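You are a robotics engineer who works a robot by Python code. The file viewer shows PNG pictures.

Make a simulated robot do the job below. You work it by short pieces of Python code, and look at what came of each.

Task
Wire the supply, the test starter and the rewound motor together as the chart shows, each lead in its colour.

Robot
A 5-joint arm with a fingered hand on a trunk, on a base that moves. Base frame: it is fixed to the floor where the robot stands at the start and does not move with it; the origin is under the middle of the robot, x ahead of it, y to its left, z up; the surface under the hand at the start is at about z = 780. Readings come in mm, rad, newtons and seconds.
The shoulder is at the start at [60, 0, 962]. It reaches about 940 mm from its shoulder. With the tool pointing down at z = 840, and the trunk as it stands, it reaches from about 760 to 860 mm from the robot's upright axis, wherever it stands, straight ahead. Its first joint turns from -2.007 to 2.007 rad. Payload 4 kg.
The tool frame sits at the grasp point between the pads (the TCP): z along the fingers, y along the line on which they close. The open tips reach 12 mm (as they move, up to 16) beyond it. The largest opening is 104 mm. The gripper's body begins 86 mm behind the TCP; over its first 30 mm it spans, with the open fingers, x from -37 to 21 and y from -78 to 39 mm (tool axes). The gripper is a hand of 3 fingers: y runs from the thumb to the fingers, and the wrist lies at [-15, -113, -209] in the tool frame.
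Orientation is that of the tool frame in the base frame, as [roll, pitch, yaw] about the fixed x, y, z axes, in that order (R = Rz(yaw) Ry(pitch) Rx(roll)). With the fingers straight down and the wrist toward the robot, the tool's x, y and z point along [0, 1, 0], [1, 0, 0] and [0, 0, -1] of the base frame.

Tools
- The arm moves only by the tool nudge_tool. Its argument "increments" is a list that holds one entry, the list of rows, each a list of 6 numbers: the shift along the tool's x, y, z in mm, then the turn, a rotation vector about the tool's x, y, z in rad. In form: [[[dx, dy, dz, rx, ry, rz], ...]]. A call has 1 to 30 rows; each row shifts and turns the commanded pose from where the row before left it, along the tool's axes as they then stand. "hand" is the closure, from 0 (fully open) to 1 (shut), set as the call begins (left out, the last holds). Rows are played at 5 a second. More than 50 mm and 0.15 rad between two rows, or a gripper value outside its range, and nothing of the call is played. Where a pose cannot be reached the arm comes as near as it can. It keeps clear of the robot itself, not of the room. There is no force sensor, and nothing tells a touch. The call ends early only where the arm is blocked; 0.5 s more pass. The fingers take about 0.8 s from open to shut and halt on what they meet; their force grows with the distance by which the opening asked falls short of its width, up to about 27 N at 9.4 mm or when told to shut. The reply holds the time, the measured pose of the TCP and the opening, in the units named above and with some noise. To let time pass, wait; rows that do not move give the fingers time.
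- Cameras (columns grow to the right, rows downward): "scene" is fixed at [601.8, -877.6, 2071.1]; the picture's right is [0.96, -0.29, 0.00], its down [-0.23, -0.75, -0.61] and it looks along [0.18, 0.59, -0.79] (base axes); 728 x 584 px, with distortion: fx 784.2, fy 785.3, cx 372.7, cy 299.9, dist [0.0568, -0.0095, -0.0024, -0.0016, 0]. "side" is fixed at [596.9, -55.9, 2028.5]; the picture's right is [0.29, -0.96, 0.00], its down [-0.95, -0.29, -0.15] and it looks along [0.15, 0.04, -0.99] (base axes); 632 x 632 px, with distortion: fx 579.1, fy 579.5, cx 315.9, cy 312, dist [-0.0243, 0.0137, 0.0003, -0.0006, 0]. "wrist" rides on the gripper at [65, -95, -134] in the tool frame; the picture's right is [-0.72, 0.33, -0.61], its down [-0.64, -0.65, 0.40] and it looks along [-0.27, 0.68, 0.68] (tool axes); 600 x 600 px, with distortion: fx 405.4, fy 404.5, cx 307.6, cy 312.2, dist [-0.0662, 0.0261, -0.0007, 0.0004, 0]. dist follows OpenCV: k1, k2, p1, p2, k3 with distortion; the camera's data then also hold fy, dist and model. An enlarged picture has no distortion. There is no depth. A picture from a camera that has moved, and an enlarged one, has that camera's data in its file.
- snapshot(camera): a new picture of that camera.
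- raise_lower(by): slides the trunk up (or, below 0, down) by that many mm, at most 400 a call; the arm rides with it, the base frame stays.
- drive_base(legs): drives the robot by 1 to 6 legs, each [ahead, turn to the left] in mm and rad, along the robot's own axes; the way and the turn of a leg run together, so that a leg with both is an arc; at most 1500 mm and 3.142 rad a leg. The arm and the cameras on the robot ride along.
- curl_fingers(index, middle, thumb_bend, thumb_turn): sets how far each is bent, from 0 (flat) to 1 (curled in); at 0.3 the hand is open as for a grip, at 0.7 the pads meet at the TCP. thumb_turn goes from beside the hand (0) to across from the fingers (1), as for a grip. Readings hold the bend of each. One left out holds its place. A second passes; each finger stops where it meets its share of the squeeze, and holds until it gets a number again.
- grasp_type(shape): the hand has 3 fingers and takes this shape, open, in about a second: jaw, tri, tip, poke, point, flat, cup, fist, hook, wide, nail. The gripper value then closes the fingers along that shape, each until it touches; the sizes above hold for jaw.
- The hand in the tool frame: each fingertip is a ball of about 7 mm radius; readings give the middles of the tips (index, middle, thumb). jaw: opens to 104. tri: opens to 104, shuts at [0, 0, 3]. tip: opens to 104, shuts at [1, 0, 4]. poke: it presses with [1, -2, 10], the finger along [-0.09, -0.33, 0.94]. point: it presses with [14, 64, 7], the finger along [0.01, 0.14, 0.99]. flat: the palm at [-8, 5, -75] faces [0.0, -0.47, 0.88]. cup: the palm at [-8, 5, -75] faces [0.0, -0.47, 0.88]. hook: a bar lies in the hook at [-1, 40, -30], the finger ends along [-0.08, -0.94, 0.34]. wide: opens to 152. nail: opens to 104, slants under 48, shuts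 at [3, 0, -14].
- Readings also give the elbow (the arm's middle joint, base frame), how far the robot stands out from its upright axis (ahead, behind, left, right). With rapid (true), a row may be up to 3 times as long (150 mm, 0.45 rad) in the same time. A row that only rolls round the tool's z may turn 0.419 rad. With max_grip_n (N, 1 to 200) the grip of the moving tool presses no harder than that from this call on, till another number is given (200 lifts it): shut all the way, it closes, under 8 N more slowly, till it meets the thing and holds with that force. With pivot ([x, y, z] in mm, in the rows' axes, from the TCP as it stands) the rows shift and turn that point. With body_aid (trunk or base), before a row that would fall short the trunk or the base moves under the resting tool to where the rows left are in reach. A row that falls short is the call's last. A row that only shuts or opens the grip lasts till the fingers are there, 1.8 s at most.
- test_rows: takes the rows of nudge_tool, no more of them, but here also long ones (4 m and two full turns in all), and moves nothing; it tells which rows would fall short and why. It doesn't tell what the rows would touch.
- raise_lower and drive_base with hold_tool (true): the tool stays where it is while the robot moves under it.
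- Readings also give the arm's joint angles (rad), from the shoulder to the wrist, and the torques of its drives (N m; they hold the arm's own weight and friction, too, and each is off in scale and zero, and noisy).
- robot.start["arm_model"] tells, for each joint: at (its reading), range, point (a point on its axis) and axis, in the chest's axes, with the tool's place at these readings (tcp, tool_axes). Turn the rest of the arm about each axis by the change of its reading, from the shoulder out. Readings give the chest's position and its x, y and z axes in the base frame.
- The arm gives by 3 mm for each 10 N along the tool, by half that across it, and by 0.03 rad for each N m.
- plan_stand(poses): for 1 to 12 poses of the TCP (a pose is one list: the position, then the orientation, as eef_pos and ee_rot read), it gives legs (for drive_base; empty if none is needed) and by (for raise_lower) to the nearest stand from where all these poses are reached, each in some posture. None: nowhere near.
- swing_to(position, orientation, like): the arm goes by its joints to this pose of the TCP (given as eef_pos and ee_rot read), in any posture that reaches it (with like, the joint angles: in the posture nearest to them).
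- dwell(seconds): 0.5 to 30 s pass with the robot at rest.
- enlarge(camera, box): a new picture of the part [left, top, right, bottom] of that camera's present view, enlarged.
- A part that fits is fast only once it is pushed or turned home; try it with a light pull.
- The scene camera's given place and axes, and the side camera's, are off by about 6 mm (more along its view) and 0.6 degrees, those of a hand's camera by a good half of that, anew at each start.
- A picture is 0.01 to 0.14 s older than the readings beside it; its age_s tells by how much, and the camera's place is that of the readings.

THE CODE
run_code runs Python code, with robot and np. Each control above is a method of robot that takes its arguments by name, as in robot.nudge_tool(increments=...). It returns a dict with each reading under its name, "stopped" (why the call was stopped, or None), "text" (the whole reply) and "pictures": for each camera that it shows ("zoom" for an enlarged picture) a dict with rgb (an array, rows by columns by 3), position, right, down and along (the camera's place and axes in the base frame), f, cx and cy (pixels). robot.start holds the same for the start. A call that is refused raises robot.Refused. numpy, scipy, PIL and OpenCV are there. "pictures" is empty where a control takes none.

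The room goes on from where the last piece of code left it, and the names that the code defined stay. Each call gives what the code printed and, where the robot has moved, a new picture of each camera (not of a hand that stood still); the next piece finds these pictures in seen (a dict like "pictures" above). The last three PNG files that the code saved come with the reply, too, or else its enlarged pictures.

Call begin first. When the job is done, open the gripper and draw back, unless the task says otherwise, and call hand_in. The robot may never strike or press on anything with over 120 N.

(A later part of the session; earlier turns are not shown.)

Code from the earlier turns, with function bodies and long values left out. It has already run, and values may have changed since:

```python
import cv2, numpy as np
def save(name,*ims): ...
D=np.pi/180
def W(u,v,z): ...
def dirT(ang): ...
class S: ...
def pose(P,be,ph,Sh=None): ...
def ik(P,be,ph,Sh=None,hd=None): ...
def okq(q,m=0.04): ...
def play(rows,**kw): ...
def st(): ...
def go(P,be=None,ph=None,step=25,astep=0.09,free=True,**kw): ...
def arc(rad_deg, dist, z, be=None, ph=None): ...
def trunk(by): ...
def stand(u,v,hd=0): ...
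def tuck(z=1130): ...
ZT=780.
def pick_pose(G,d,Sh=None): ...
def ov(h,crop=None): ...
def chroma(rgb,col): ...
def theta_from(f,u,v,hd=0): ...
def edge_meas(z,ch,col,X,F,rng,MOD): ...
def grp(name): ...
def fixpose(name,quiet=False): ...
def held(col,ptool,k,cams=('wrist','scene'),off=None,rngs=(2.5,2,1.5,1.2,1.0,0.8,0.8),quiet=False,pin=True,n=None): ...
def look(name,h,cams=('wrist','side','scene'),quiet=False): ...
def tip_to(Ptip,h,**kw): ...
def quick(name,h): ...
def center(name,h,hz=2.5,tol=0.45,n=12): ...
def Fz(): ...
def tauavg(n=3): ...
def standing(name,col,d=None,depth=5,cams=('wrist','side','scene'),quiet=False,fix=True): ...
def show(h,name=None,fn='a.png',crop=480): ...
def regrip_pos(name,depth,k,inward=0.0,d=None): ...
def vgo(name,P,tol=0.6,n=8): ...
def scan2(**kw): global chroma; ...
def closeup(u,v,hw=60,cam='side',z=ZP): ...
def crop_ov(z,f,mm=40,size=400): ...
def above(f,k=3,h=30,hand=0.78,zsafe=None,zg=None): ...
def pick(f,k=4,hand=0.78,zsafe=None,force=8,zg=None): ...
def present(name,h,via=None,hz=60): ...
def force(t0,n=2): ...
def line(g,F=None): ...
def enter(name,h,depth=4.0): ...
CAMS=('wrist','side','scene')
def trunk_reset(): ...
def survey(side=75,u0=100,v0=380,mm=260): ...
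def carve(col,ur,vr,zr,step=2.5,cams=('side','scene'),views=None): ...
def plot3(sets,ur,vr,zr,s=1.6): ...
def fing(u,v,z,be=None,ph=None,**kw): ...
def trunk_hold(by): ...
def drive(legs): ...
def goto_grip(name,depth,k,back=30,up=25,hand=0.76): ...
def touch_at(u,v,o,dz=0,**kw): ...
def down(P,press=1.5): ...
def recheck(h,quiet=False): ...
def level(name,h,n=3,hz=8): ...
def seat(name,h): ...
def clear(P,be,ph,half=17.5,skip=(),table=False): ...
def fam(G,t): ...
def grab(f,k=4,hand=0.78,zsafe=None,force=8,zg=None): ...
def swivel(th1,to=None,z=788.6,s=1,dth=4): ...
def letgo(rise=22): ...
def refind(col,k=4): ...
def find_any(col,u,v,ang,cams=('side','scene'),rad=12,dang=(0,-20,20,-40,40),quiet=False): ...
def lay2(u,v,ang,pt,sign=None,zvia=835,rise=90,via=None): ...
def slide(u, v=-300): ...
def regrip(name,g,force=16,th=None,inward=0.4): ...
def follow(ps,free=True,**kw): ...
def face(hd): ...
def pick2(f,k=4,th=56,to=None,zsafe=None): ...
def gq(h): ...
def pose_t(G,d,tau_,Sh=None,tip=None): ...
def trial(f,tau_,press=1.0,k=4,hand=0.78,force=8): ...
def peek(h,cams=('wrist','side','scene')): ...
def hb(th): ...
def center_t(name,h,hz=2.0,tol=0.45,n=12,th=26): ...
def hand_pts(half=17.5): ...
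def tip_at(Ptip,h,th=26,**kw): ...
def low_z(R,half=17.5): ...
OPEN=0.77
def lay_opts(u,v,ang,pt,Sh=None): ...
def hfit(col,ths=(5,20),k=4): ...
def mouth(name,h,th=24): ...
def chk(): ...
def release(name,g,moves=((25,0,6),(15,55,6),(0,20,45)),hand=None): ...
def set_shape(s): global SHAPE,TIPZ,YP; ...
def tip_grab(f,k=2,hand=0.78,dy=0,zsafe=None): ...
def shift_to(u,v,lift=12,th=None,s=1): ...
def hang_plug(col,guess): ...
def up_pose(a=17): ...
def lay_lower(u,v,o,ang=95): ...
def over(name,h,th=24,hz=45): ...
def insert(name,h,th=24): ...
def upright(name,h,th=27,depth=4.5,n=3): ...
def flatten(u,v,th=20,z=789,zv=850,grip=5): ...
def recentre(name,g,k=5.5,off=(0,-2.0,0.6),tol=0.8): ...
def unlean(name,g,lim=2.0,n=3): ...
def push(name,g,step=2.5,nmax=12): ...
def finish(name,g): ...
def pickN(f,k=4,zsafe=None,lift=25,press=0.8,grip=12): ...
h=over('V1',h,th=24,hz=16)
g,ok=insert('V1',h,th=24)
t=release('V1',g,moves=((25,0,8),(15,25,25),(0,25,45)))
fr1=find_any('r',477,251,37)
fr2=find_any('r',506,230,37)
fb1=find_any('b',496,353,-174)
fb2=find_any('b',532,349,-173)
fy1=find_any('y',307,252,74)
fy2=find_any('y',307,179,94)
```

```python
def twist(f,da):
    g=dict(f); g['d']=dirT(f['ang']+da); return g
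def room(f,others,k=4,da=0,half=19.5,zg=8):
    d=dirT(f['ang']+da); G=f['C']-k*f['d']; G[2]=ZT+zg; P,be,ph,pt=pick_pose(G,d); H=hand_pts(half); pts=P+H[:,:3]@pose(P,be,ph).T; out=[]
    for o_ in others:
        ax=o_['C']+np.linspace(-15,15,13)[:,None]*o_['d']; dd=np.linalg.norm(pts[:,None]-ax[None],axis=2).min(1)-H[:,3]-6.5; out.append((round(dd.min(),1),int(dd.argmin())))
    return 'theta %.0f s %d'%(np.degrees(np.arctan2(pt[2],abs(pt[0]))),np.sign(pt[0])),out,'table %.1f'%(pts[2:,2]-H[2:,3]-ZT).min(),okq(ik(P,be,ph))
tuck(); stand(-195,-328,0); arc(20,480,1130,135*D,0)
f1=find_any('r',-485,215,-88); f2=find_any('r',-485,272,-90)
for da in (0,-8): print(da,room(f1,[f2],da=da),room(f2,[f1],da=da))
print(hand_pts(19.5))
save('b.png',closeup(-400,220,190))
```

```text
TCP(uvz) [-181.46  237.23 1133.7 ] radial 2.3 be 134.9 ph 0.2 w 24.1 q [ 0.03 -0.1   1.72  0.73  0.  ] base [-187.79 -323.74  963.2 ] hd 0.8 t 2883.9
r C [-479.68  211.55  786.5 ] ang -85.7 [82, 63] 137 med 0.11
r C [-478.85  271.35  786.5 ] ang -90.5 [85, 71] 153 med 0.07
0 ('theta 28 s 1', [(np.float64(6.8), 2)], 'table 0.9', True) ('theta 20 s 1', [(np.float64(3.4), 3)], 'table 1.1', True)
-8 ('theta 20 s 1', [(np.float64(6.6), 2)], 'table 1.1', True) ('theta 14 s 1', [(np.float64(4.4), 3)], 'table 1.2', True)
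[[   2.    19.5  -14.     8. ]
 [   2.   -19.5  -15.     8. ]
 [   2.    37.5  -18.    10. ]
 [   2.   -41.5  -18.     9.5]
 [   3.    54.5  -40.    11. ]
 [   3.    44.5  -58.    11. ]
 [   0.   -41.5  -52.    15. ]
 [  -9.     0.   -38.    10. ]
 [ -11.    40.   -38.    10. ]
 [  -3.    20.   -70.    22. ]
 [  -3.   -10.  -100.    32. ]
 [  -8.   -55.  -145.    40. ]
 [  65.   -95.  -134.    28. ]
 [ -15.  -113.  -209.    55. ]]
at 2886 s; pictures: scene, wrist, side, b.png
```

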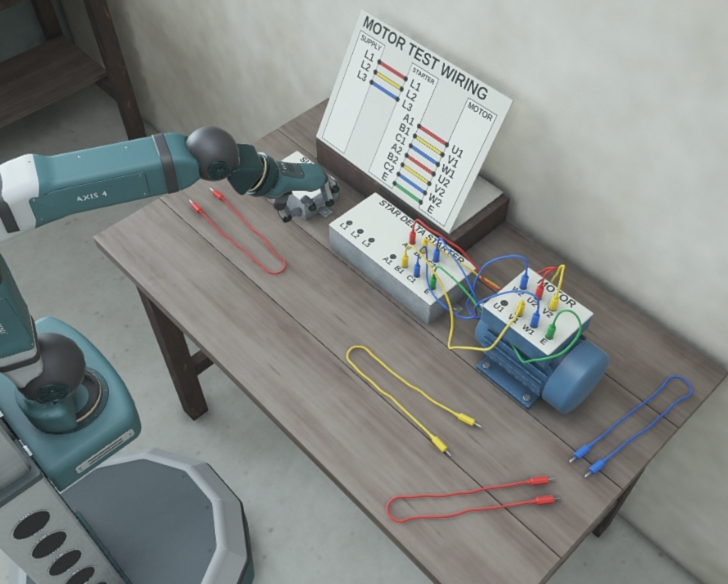

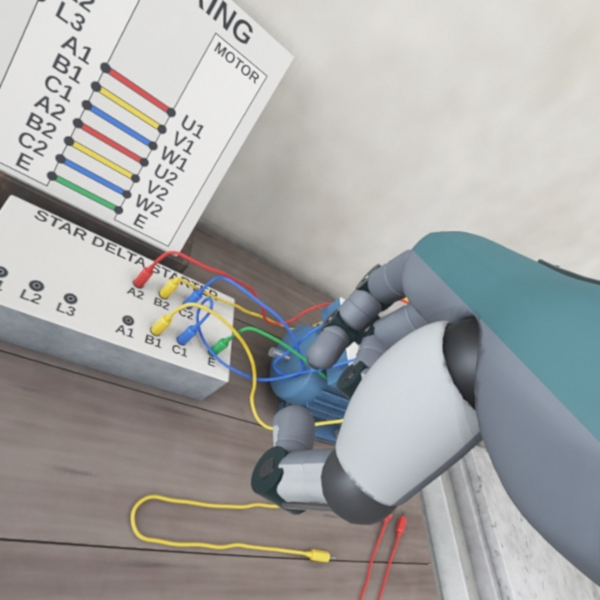

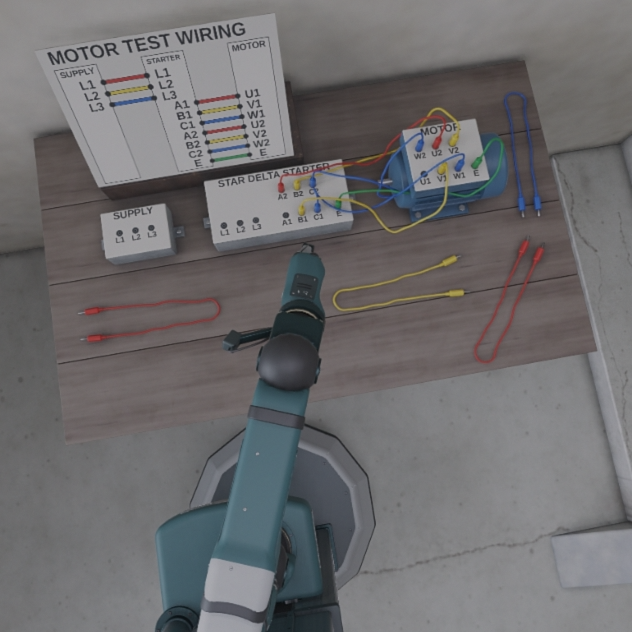

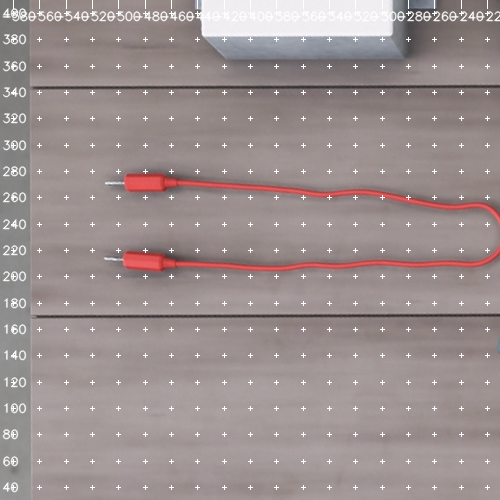

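```python
arc(-28,560,1000,145*D,0)
h=pickN(f2,4,lift=25); a=ov(h)[0]
go(W(-430,265,870),step=14); chk()
go(W(-280,260,950),140*D,0,step=16,astep=0.1); chk()
b=robot.snapshot(camera='scene')['pictures']['scene']
go(W(-100,260,960),135*D,-20*D,step=16,astep=0.1); chk()
be,ph=hb(24)
go(W(10,285,960),be,ph,step=14,astep=0.1); chk()
h=hfit('r',(0,18)); st()
save('c.png',a,b,*ov(h))
```

```text
pick theta 20.4 s 1.0 be 138.5 ph 31.8 q [-0.46  0.59  0.    1.89  0.   -0.06  0.55]
wrist check [-0.11 -0.4   0.  ] [64] dy -0.6
down err [0.54 1.02 0.08] Fz 3.1
w 8.4 [3.0, 9.1, -13.7] [2.7, -12.2, -15.0]
held: theta 21.0 pt [0.93 0.01 0.36] k 3.9 off [-0.06 -2.36  0.26] tt [34.81 -1.86 -1.86] [60] 59 dil [-0.08]
  held theta 14.4 y 0.01 k 3.3 out 0.8 w 7.5 52
TCP(uvz) [  9.38 281.72 958.7 ] radial 16.8 be 108.9 ph -75.1 w 7.5 q [ 0.28  0.18  2.21 -0.49 -1.31] base [-187.74 -323.65  963.2 ] hd 0.9 t 2911.6
at 2912 s; pictures: scene, wrist, side, c.png
```

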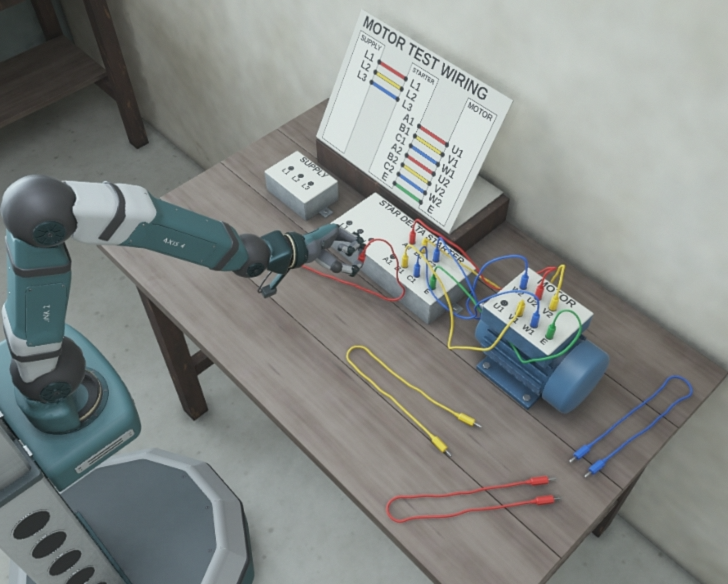

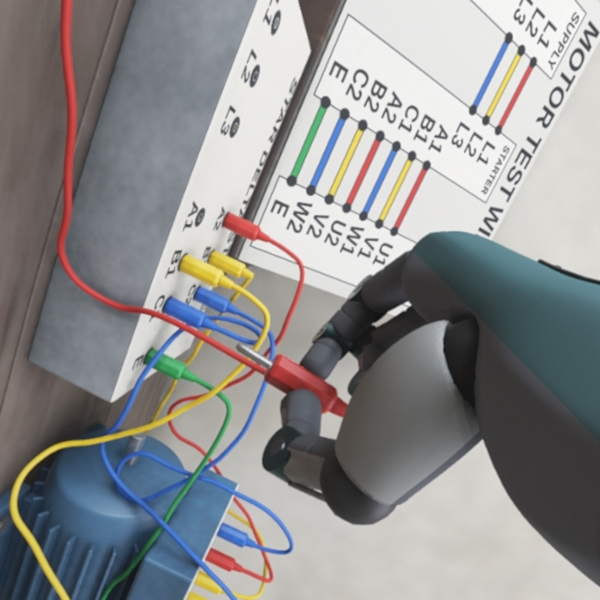

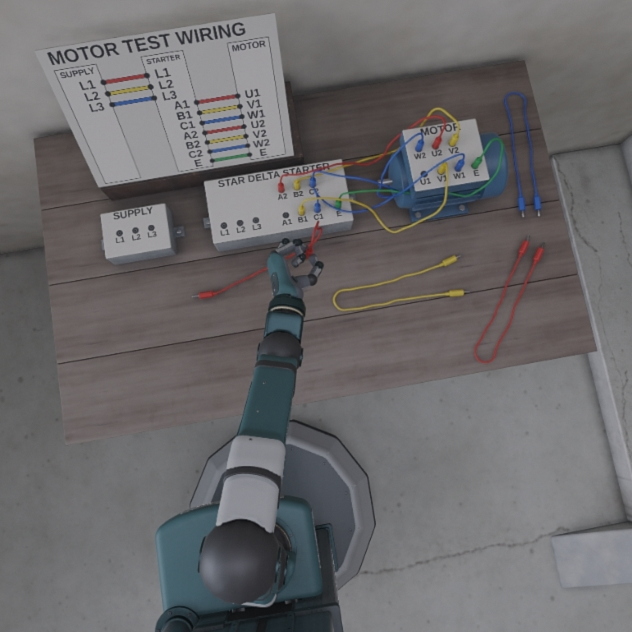

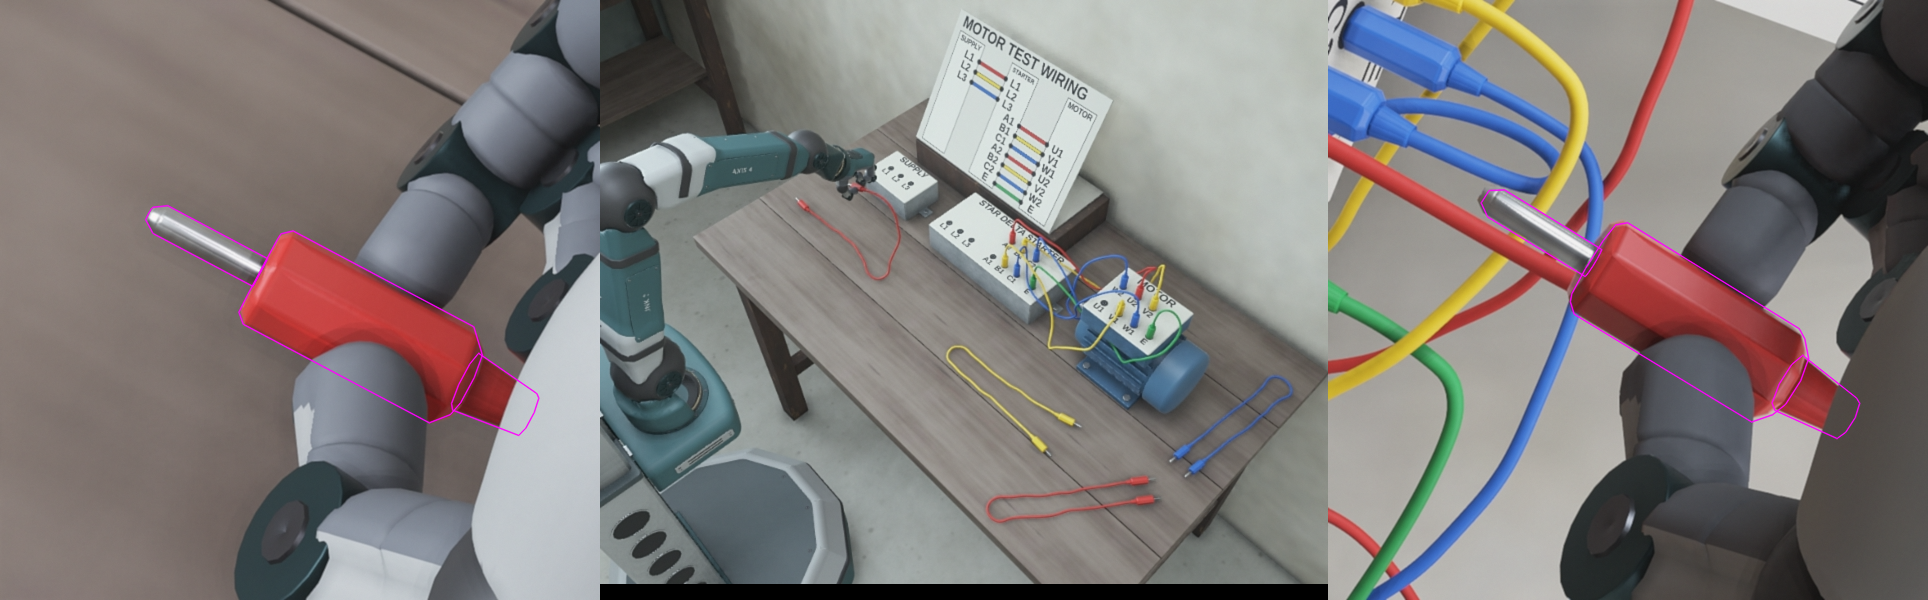

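```python
go(W(-15,290,950),step=12); go(W(-15,345,940),step=10)
a=robot.snapshot(camera='wrist')['pictures']['wrist']
h=over('A1',h,th=24,hz=35); save('b.png',a)
```

```text
held theta 13.0 y -0.00 k 4.1 out 0.6 w 8.2 50
fixpose ['L2', 'L3', 'A1'] d [-0.62 -1.39  0.6 ] [-0.02  0.01  0.02] rms 0.04
held: theta 13.6 pt [ 0.97 -0.01  0.23] k 3.8 off [-0.32 -1.55  1.28] tt [35.83 -1.89 -5.14] [57, 29, 32] 107 dil [-0.1  -0.08 -0.11]
A1 tip-socket [-0.18  1.7  12.13] tilt [-7.79 -6.92] w 8.2 P-Pc [-0.75  0.11  0.23]
heading 51 [('B1', 8.7, 1), ('A2', 17.4, 2), ('starter', 24.1, 2)]
at 2923 s; pictures: scene, wrist, side, a.png, b.png
```

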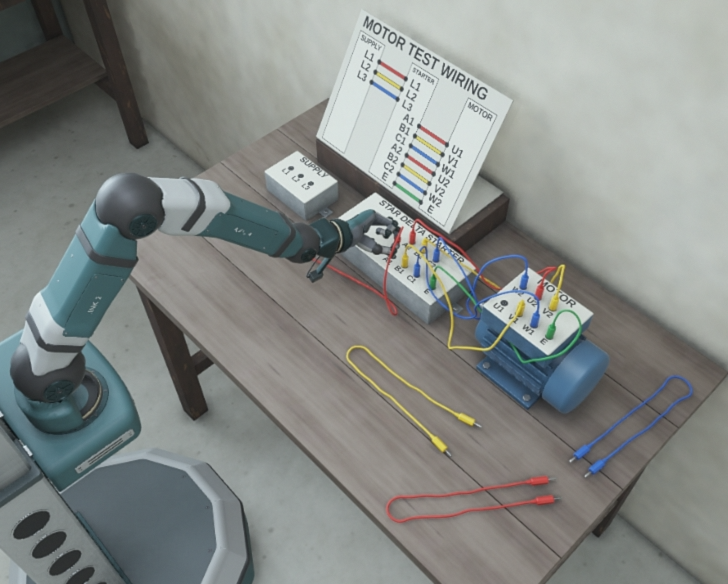

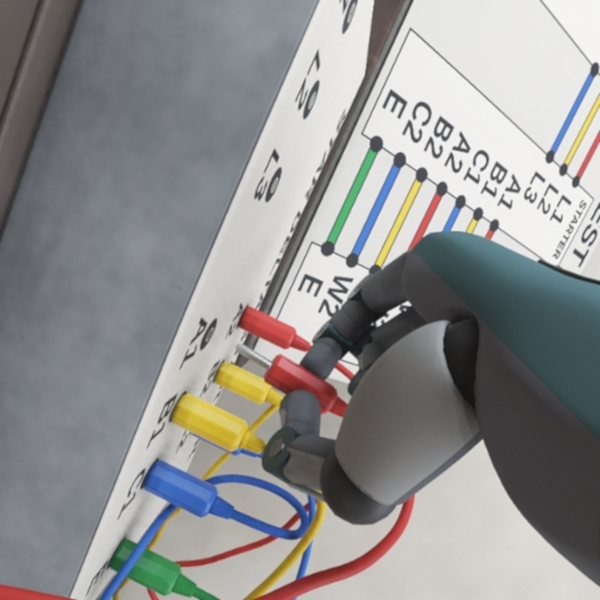

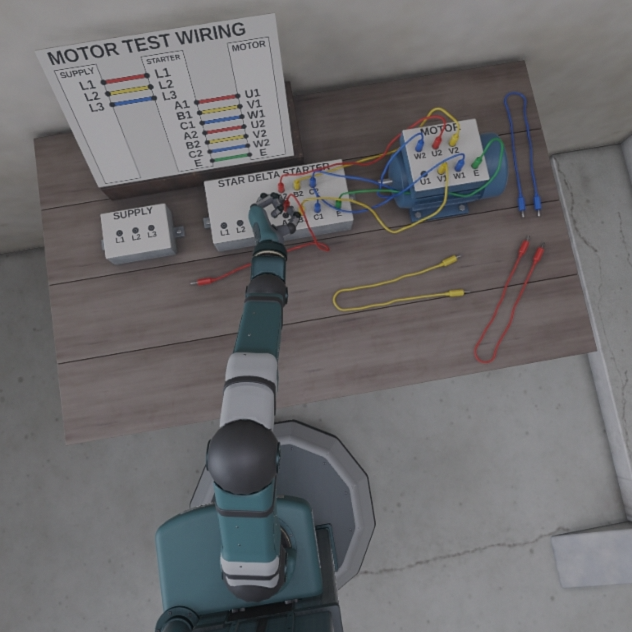

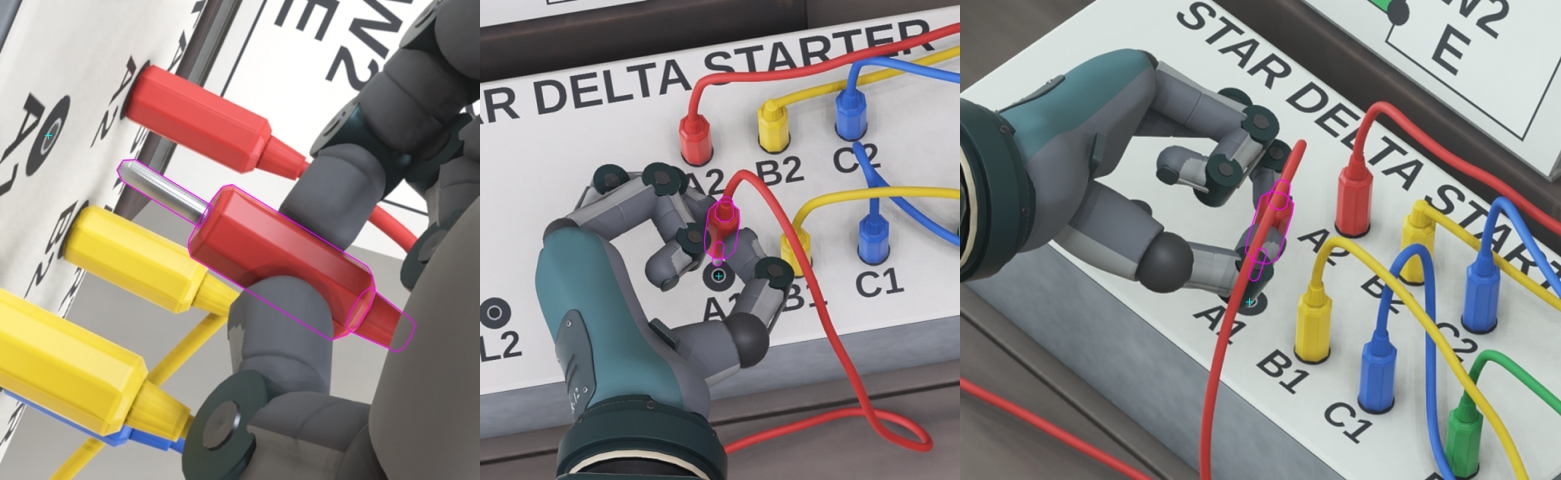

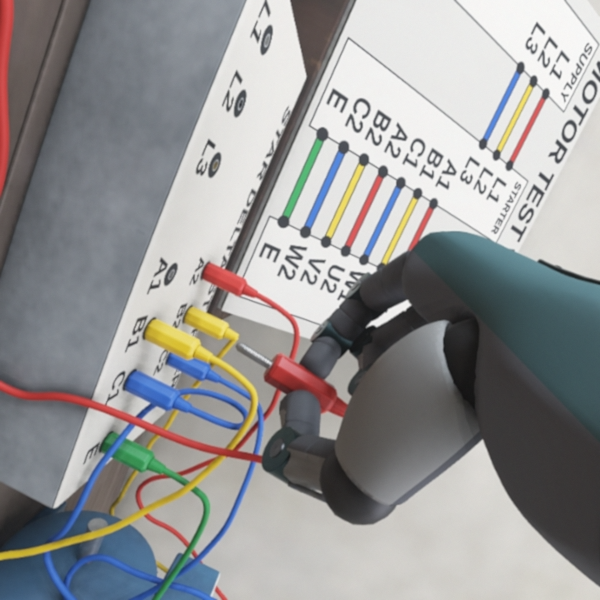

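```python
g,ok=insert('A1',h,th=24)
```

```text
A1 tip-socket [-0.37 -0.14  5.55] tilt [-7.57 -6.59] w 8.2 P-Pc [-0.4  -0.13  0.15]
  e [-0.38 -0.1   2.91]
A1 tip-socket [-0.33 -0.24 -1.76] tilt [-7.59 -7.36] w 8.2 P-Pc [-0.37 -0.03  0.18]
F [ 0.04 -0.11  0.09]
  depth 3.2 tilt [-4.2 -4.1] k 3.5 off [-0.4 -1.5  1.2] [56, 27, 31] 113 w 8.2 F [-0.2  0.1  1.5] give 0.2
  depth 4.1 tilt [ 0.4 -0. ] k 3.5 off [-0.6 -1.4  1.2] [63, 11, 37] 106 w 8.2 F [0.1 0.4 0.8] give 0.4
  depth 4.2 tilt [ 0.4 -0.7] k 3.6 off [-0.7 -1.2  1.4] [66, 10, 43] 112 w 6.7 F None give 0.4
  depth 5.8 tilt [ 0.8 -0.2] k 3.0 off [-0.6 -1.6  1.1] [61, 14, 38] 98 w 6.8 F [-0.2  0.3  2.3] give 0.7
  depth 8.3 tilt [ 1.2 -0.7] k 3.0 off [-0.6 -1.6  1. ] [61, 26, 38] 112 w 6.7 F [0.2 0.4 2. ] give 0.6
  depth 9.5 tilt [ 2.  -3.1] k 3.0 off [-0.9 -1.2  1.6] [63, 29, 40] 125 w 5.7 F [-0.   2.5  3.6] give 1.9
  unlean [ 1.01 -1.57]  depth 9.5 tilt [ 2.6 -2.4] k 3.0 off [-0.8 -0.7  1.5] [62, 23, 42] 120 w 5.5 F None give 1.9
no sockets seen
  depth 10.9 tilt [ 2.6 -2.8] k 2.2 off [-0.6 -1.1  1. ] [62, 11, 31] 91 w 5.6 F [-4.   6.1  6.3] give 2.1
no sockets seen
  unlean [ 1.27 -1.33]  depth 10.9 tilt [ 1.3 -1.1] k 2.5 off [-0.9 -0.2  1.6] [59, 20, 38] 103 w 5.6 F None give 2.5
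  depth 11.0 tilt [-0.3 -0.6] k 1.9 off [-0.8 -0.   1.6] [58, 4, 39] 94 w 5.9 F [-6.4 10.   7.8] give 4.4
no sockets seen
  depth 9.9 tilt [-2.2  2.1] k -2.5 off [-0.9 -0.8  2. ] [52, 4, 39] 87 w 5.9 F [-3.3  8.2 12.6] give 3.4
  unlean [-0.92  0.86]  depth 11.5 tilt [-1.7  1.2] k -2.8 off [-1.6 -0.2  3.3] [52, 11, 41] 94 w 6.2 F None give 1.6
NOT seated
at 2952 s; pictures: scene, wrist, side, a.png
```

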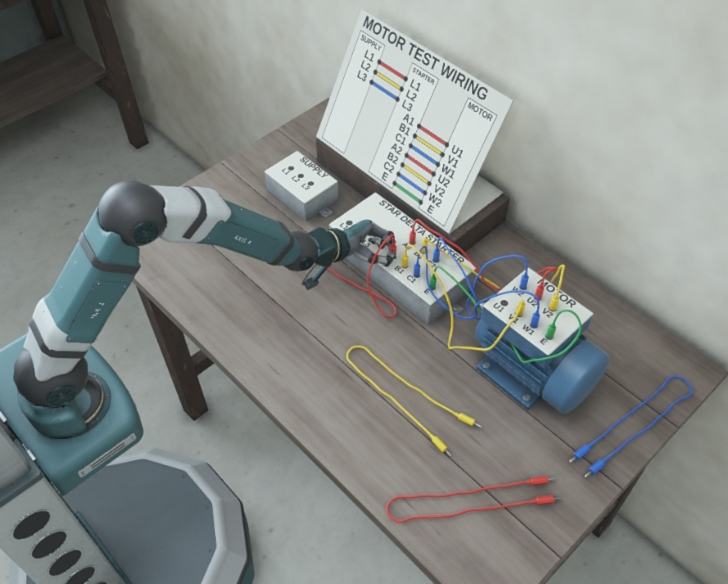

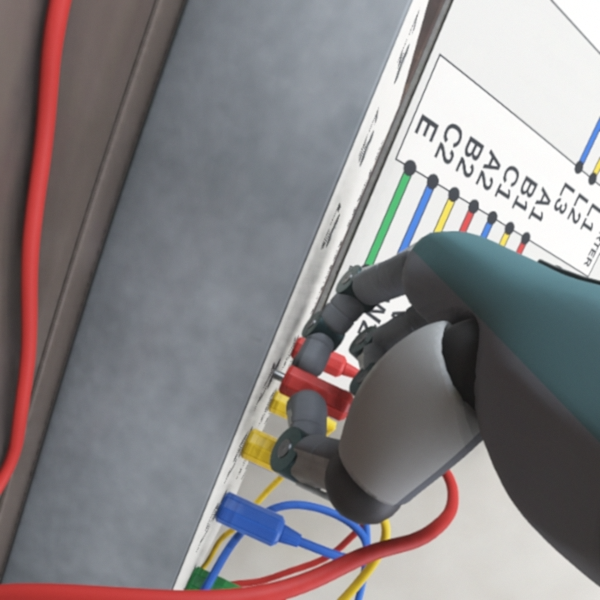

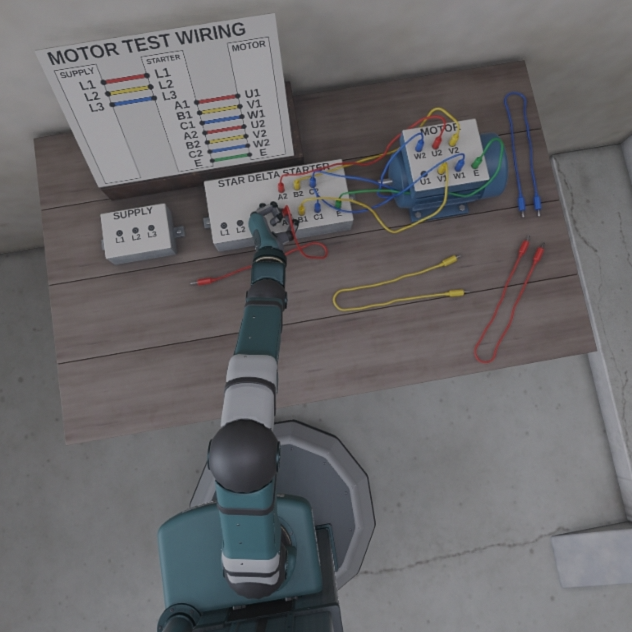

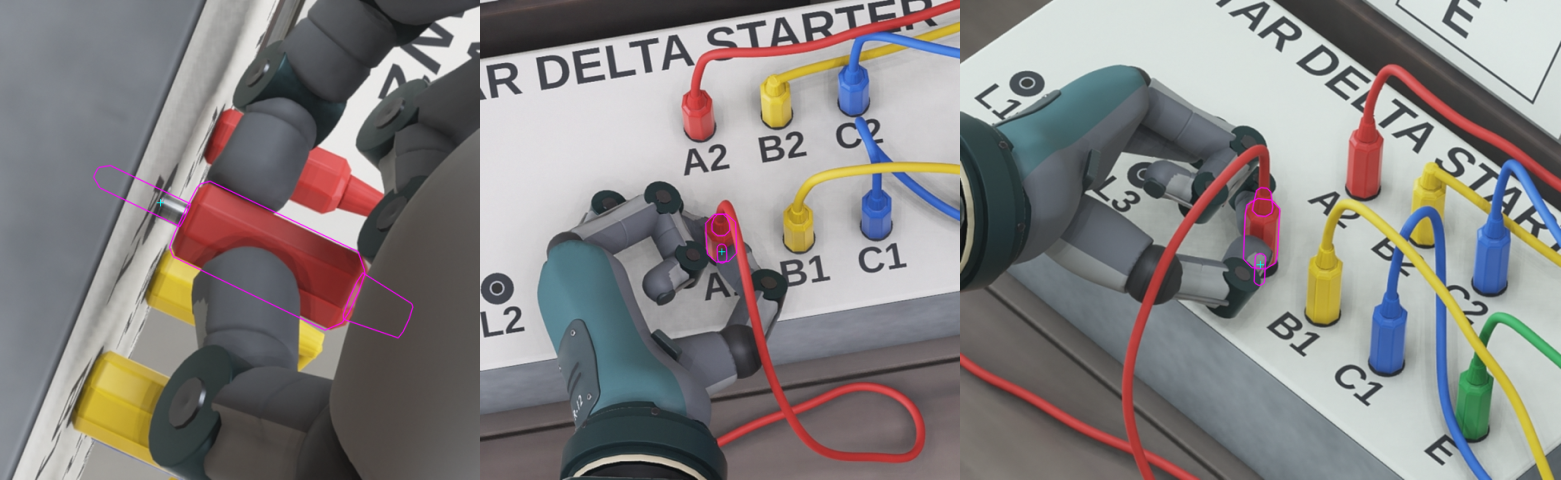

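```python
def redo(name,col,depth):
    give=S.P[2]-S.Pc[2]; trunk(min(max(give,0),9)+0.5)
    play([[0]*6]*4,hand=OPEN); trunk(7)
    g=standing(name,col,depth=depth,cams=CAMS)
    g=recentre(name,g,off=(0,-1.5,0.6))
    play([[0]*6]*6,hand=1.0,max_grip_n=9); g=standing(name,col,depth=g['depth'],cams=CAMS)
    g,ok=finish(name,g); print(ok); show(g,name,fn='c.png'); return g,ok
g,ok=redo('A1','r',11.5)
```

```text
A1 depth 11.5 tilt [-1.25  0.26] k 4.6 off [-1.19  0.68  2.39] [78, 13, 41] 126 w 23.6
  depth 11.4 tilt [-1.1  0.3] k 4.6 off [-0.6 -1.1  1.2] [78, 11, 40] 120 w 23.6 F None give -0.9
  depth 11.4 tilt [-1.1  0.3] k 6.0 off [-0.1 -1.4  0.2] [80, 12, 36] 120 w 23.6 F None give -0.4
A1 depth 11.2 tilt [-0.22  0.87] k 5.9 off [ 0.25 -1.68 -0.43] [69, 13, 28] 105 w 7.1
  depth 11.3 tilt [ 0.9 -0.4] k 7.6 off [ 0.4 -1.6 -0.8] [72, 17, 28] 111 w 6.1 F None give 1.3
  depth 11.2 tilt [ 1.3 -0.3] k 7.0 off [ 0.4 -1.5 -0.9] [70, 17, 29] 109 w 6.1 F [0.6 0.8 3.7] give 3.3
  depth 11.5 tilt [ 1.7 -0.9] k 6.1 off [ 0.5 -1.5 -1. ] [68, 22, 27] 104 w 6.1 F [1.3 0.2 6.4] give 4.6
  depth 11.8 tilt [ 1.7 -1.3] k 5.2 off [ 0.4 -1.5 -1. ] [65, 23, 29] 98 w 6.1 F [ 1.2 -0.8  7.9] give 5.9
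  depth 12.0 tilt [ 2.1 -1.1] k 4.1 off [ 0.4 -1.6 -0.9] [60, 19, 31] 100 w 6.1 F [ 3.2 -0.8  9.4] give 7.1
  depth 15.6 tilt [ 2.  -1.5] k 4.0 off [ 0.4 -1.8 -0.9] [61, 20, 30] 106 w 5.7 F [ 2.1 -1.7  8.8] give 5.9
  depth 15.9 tilt [ 1.4 -1.4] k 3.5 off [ 0.5 -2.  -1.2] [60, 21, 30] 106 w 5.5 F [ 2.8 -0.6 10.9] give 7.5
True
at 2977 s; pictures: scene, wrist, side, c.png
```

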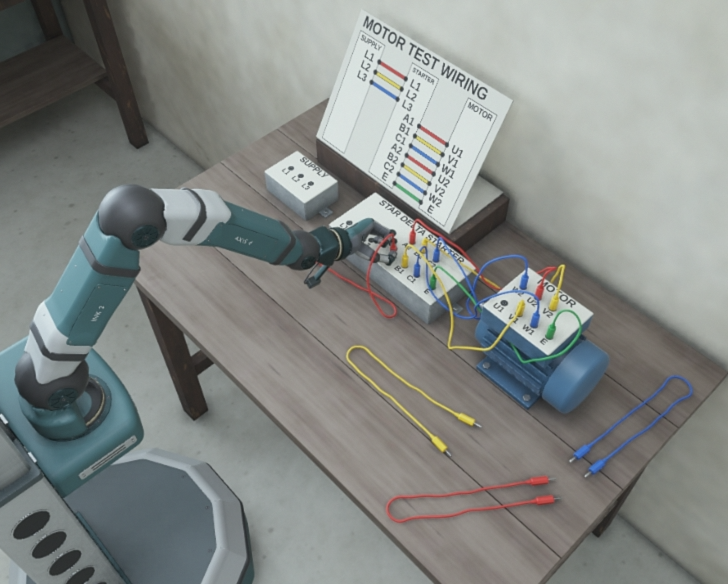

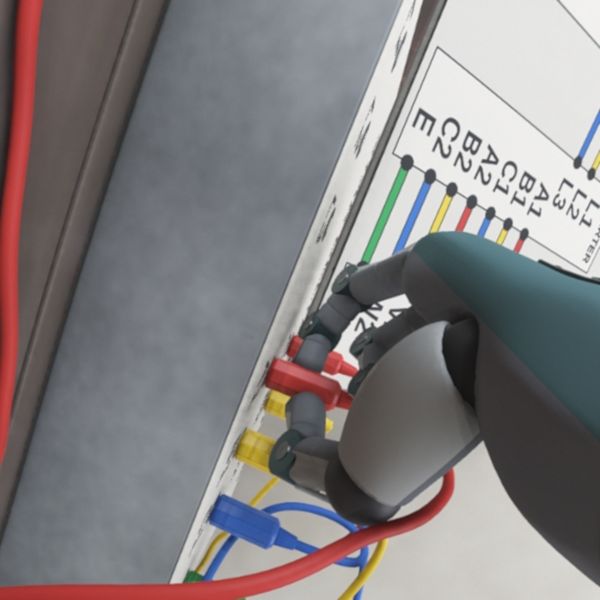

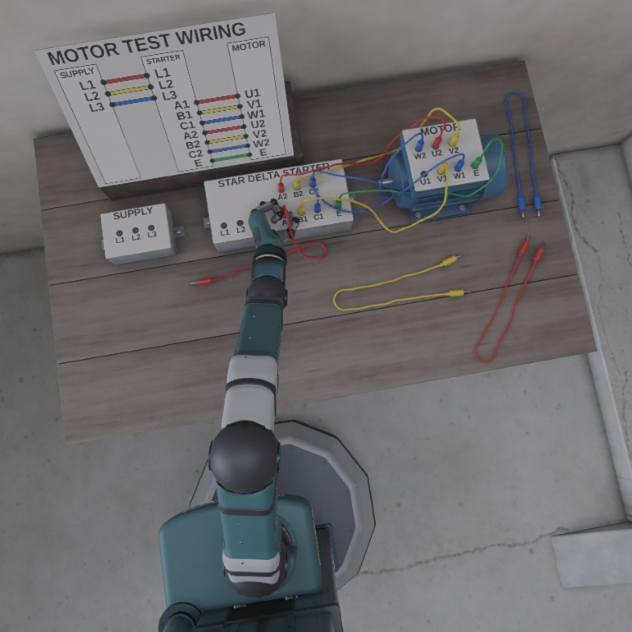

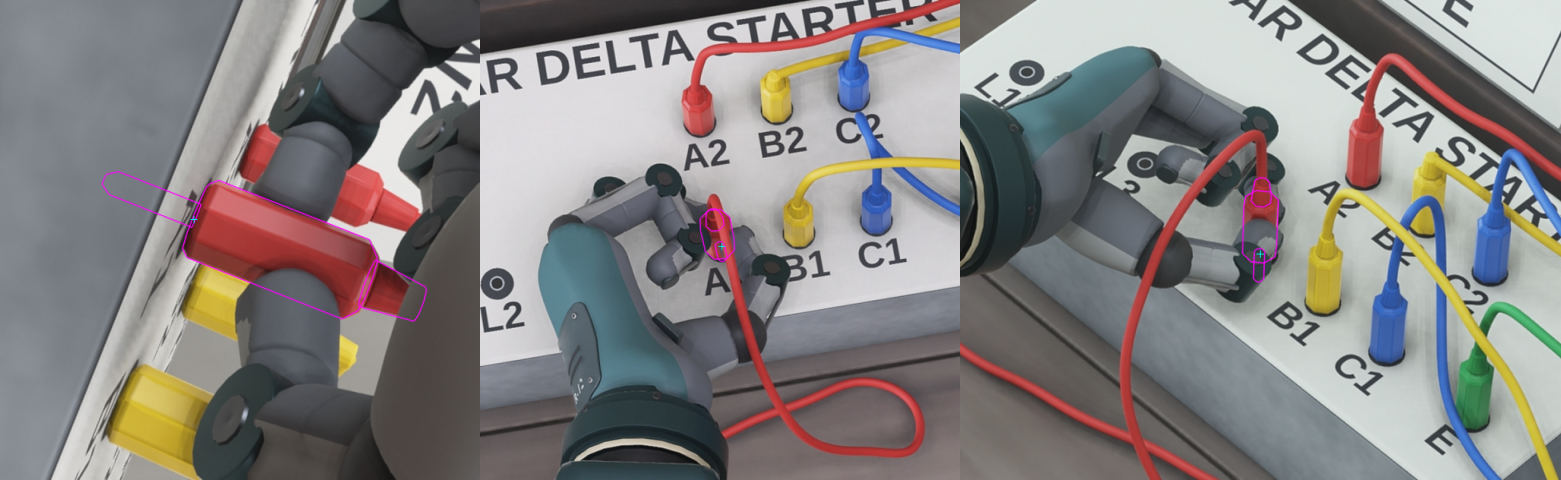

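```python
t=release('A1',g,moves=((30,0,4),(35,0,4),(25,5,45))); trunk_reset(); show(t,'A1',fn='c.png')
go(S.Pc+[0,0,80],step=25); tuck(); stand(92,-328,0); arc(28,480,1130,135*D,0)
f=find_any('r',-237,290,-100,cams=('side','scene'),rad=20)
print(theta_from(f,92,-328,0))
save('b.png',closeup(-100,270,190),*ov(f,480))
```

```text
pull test: depth 15.7 give 0.4
A1 final depth 15.9 [-0.11 -0.95] [86, 33, 59]
TCP(uvz) [  91.01  226.79 1133.3 ] radial 1.5 be 135.0 ph 0.1 w 24.9 q [ 0.03 -0.1   1.73  0.73  0.  ] base [  94.07 -333.08  965.1 ] hd -0.3 t 3001.8
r C [-229.29  294.64  786.5 ] ang -89.8 [84, 76] 157 med 0.08
(np.float64(22.6127769990234), np.float64(1.0), array([-0.47,  0.68,  0.  ,  1.74,  0.  , -0.02,  0.61]))
at 3004 s; pictures: scene, wrist, side, c.png, b.png
```

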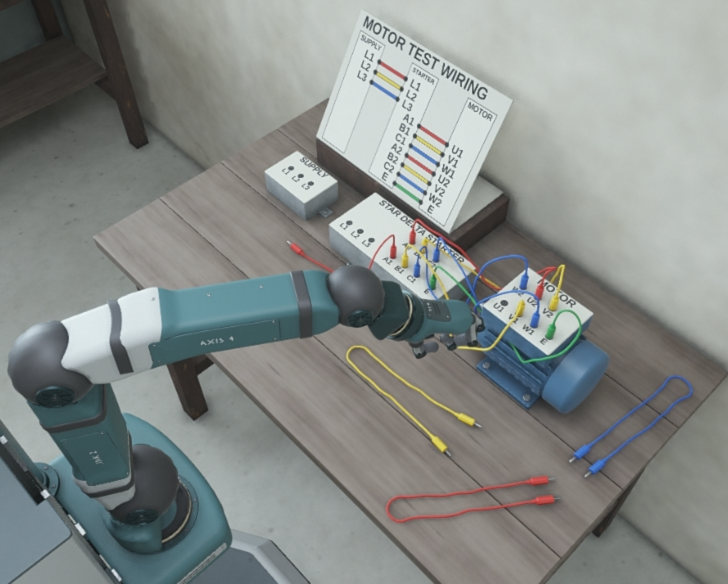

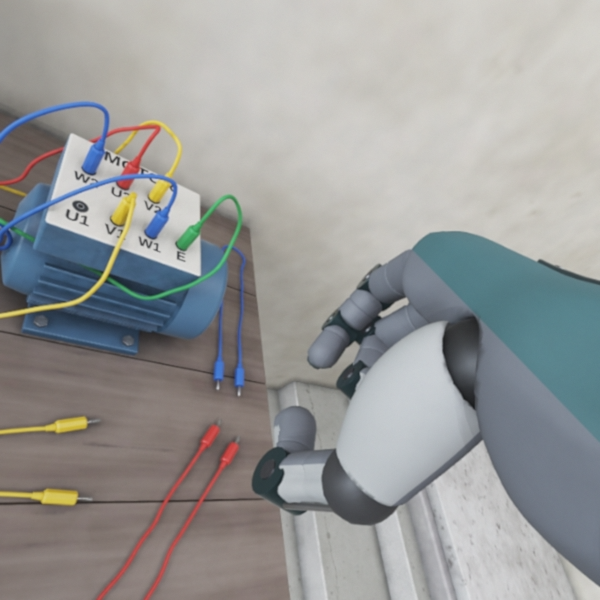

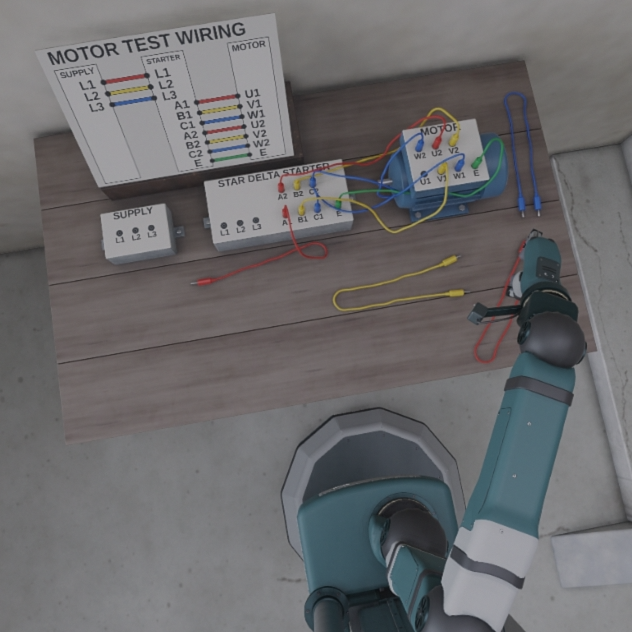

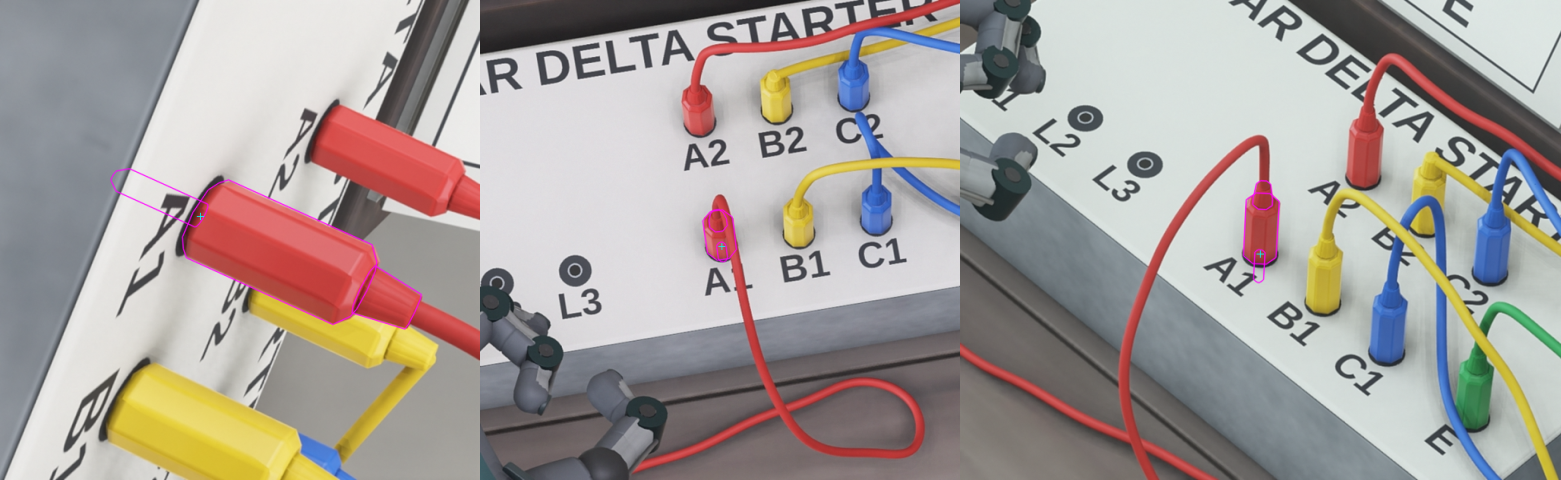

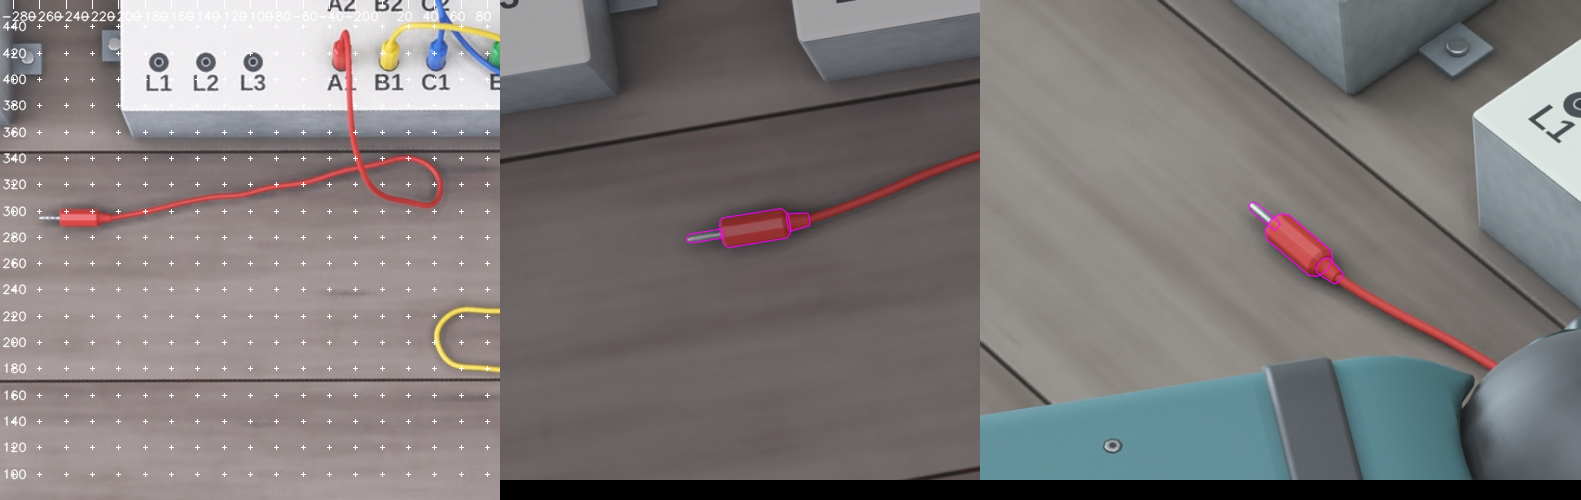

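```python
arc(-31,600,1000,145*D,0)
h=pickN(f,4,lift=25); a=ov(h)[0]
go(W(-210,240,890),step=14); chk()
go(W(-60,190,980),140*D,0,step=16,astep=0.1); chk()
b=robot.snapshot(camera='scene')['pictures']['scene']
go(W(100,190,990),135*D,-20*D,step=16,astep=0.1); chk()
save('c.png',a,b)
```

```text
pick theta 22.2 s 1.0 be 137.7 ph 34.2 q [-0.46  0.69  0.    1.72  0.   -0.01  0.6 ]
wrist check [ 0.3  -0.69  0.  ] [65] dy -0.5
down err [ 0.31 -0.41  0.58] Fz 1.6
w 6.4 [4.7, 7.1, -12.6] [2.6, -15.2, -15.3]
held: theta 24.3 pt [ 0.91 -0.05  0.41] k 4.5 off [ 0.02 -5.7  -0.76] tt [34.67 -7.51 -0.74] [62] 61 dil [-0.2]
at 3028 s; pictures: scene, wrist, side, c.png
```

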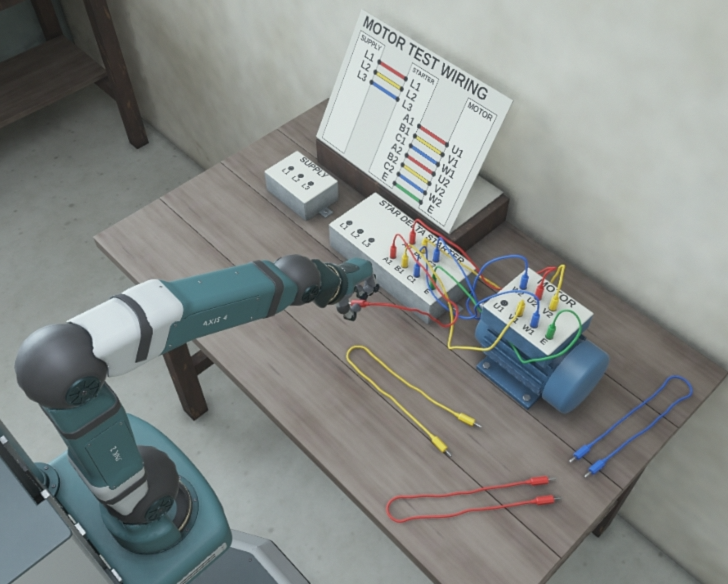

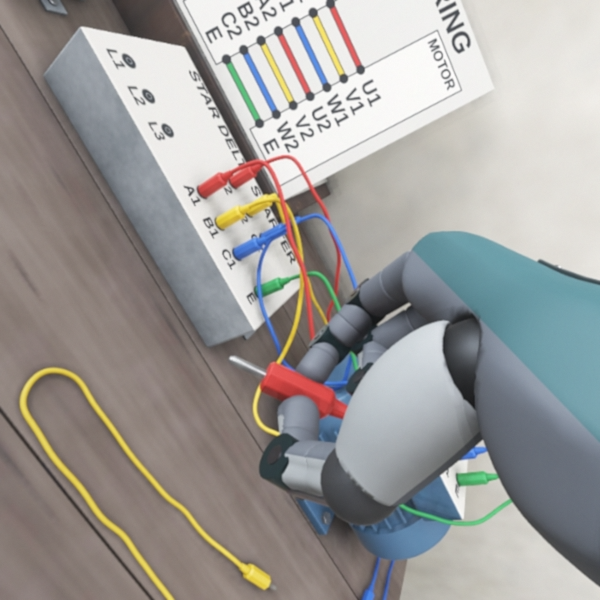

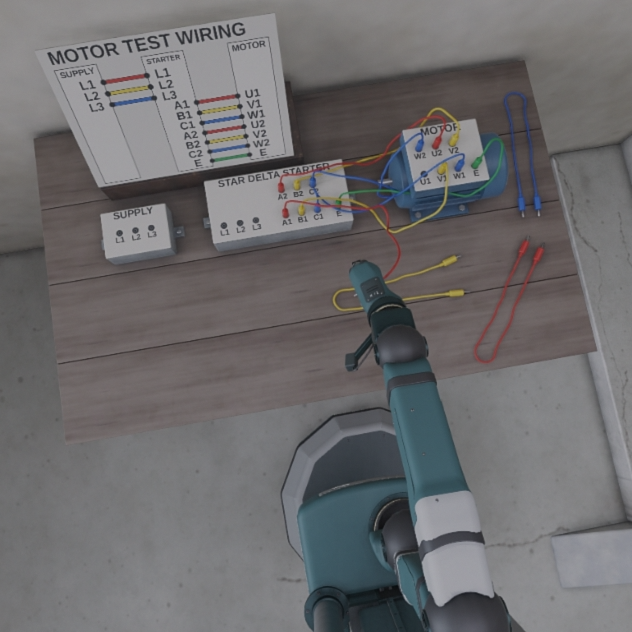

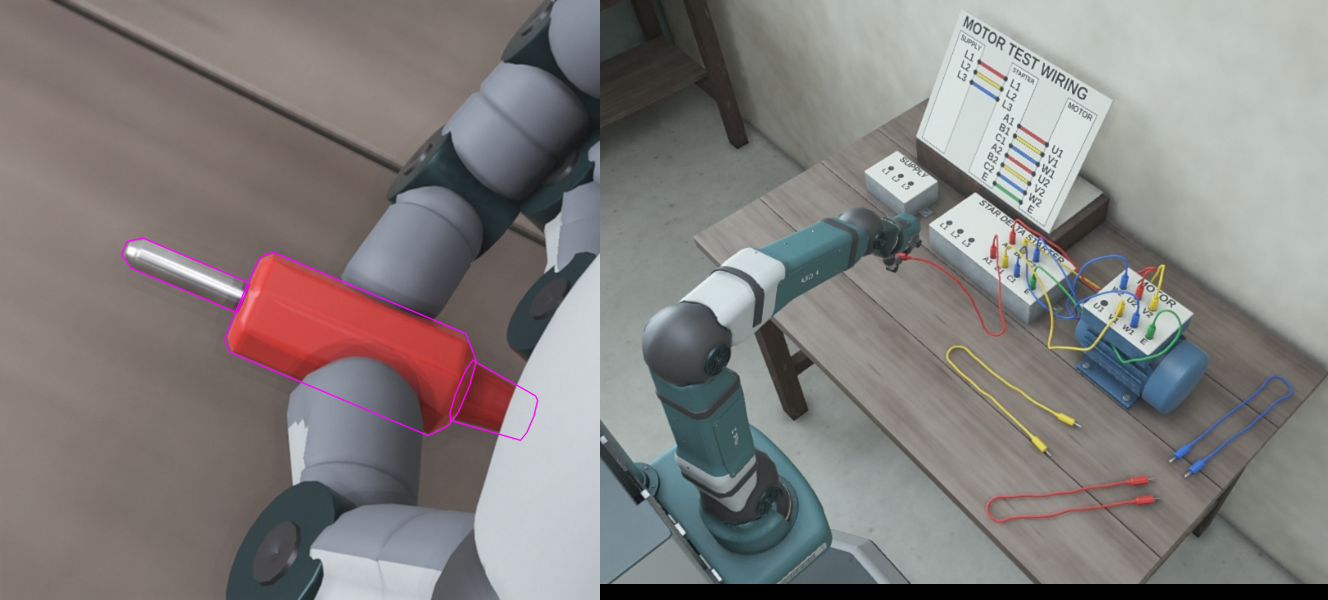

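```python
go(W(230,230,980),step=16); chk()
be,ph=hb(24)
go(W(265,265,995),be,ph,step=14,astep=0.1); chk()
h=hfit('r',(10,24)); st()
save('b.png',*ov(h))
```

```text
held theta 22.4 y -0.03 k 4.2 out 4.0 w 7.1 55
TCP(uvz) [266.22 263.81 995.2 ] radial 14.8 be 109.0 ph -75.0 w 7.1 q [ 0.26  0.06  2.23 -0.39 -1.31] base [  94.02 -333.17  965.1 ] hd -0.4 t 3033.8
at 3034 s; pictures: scene, wrist, side, b.png
```

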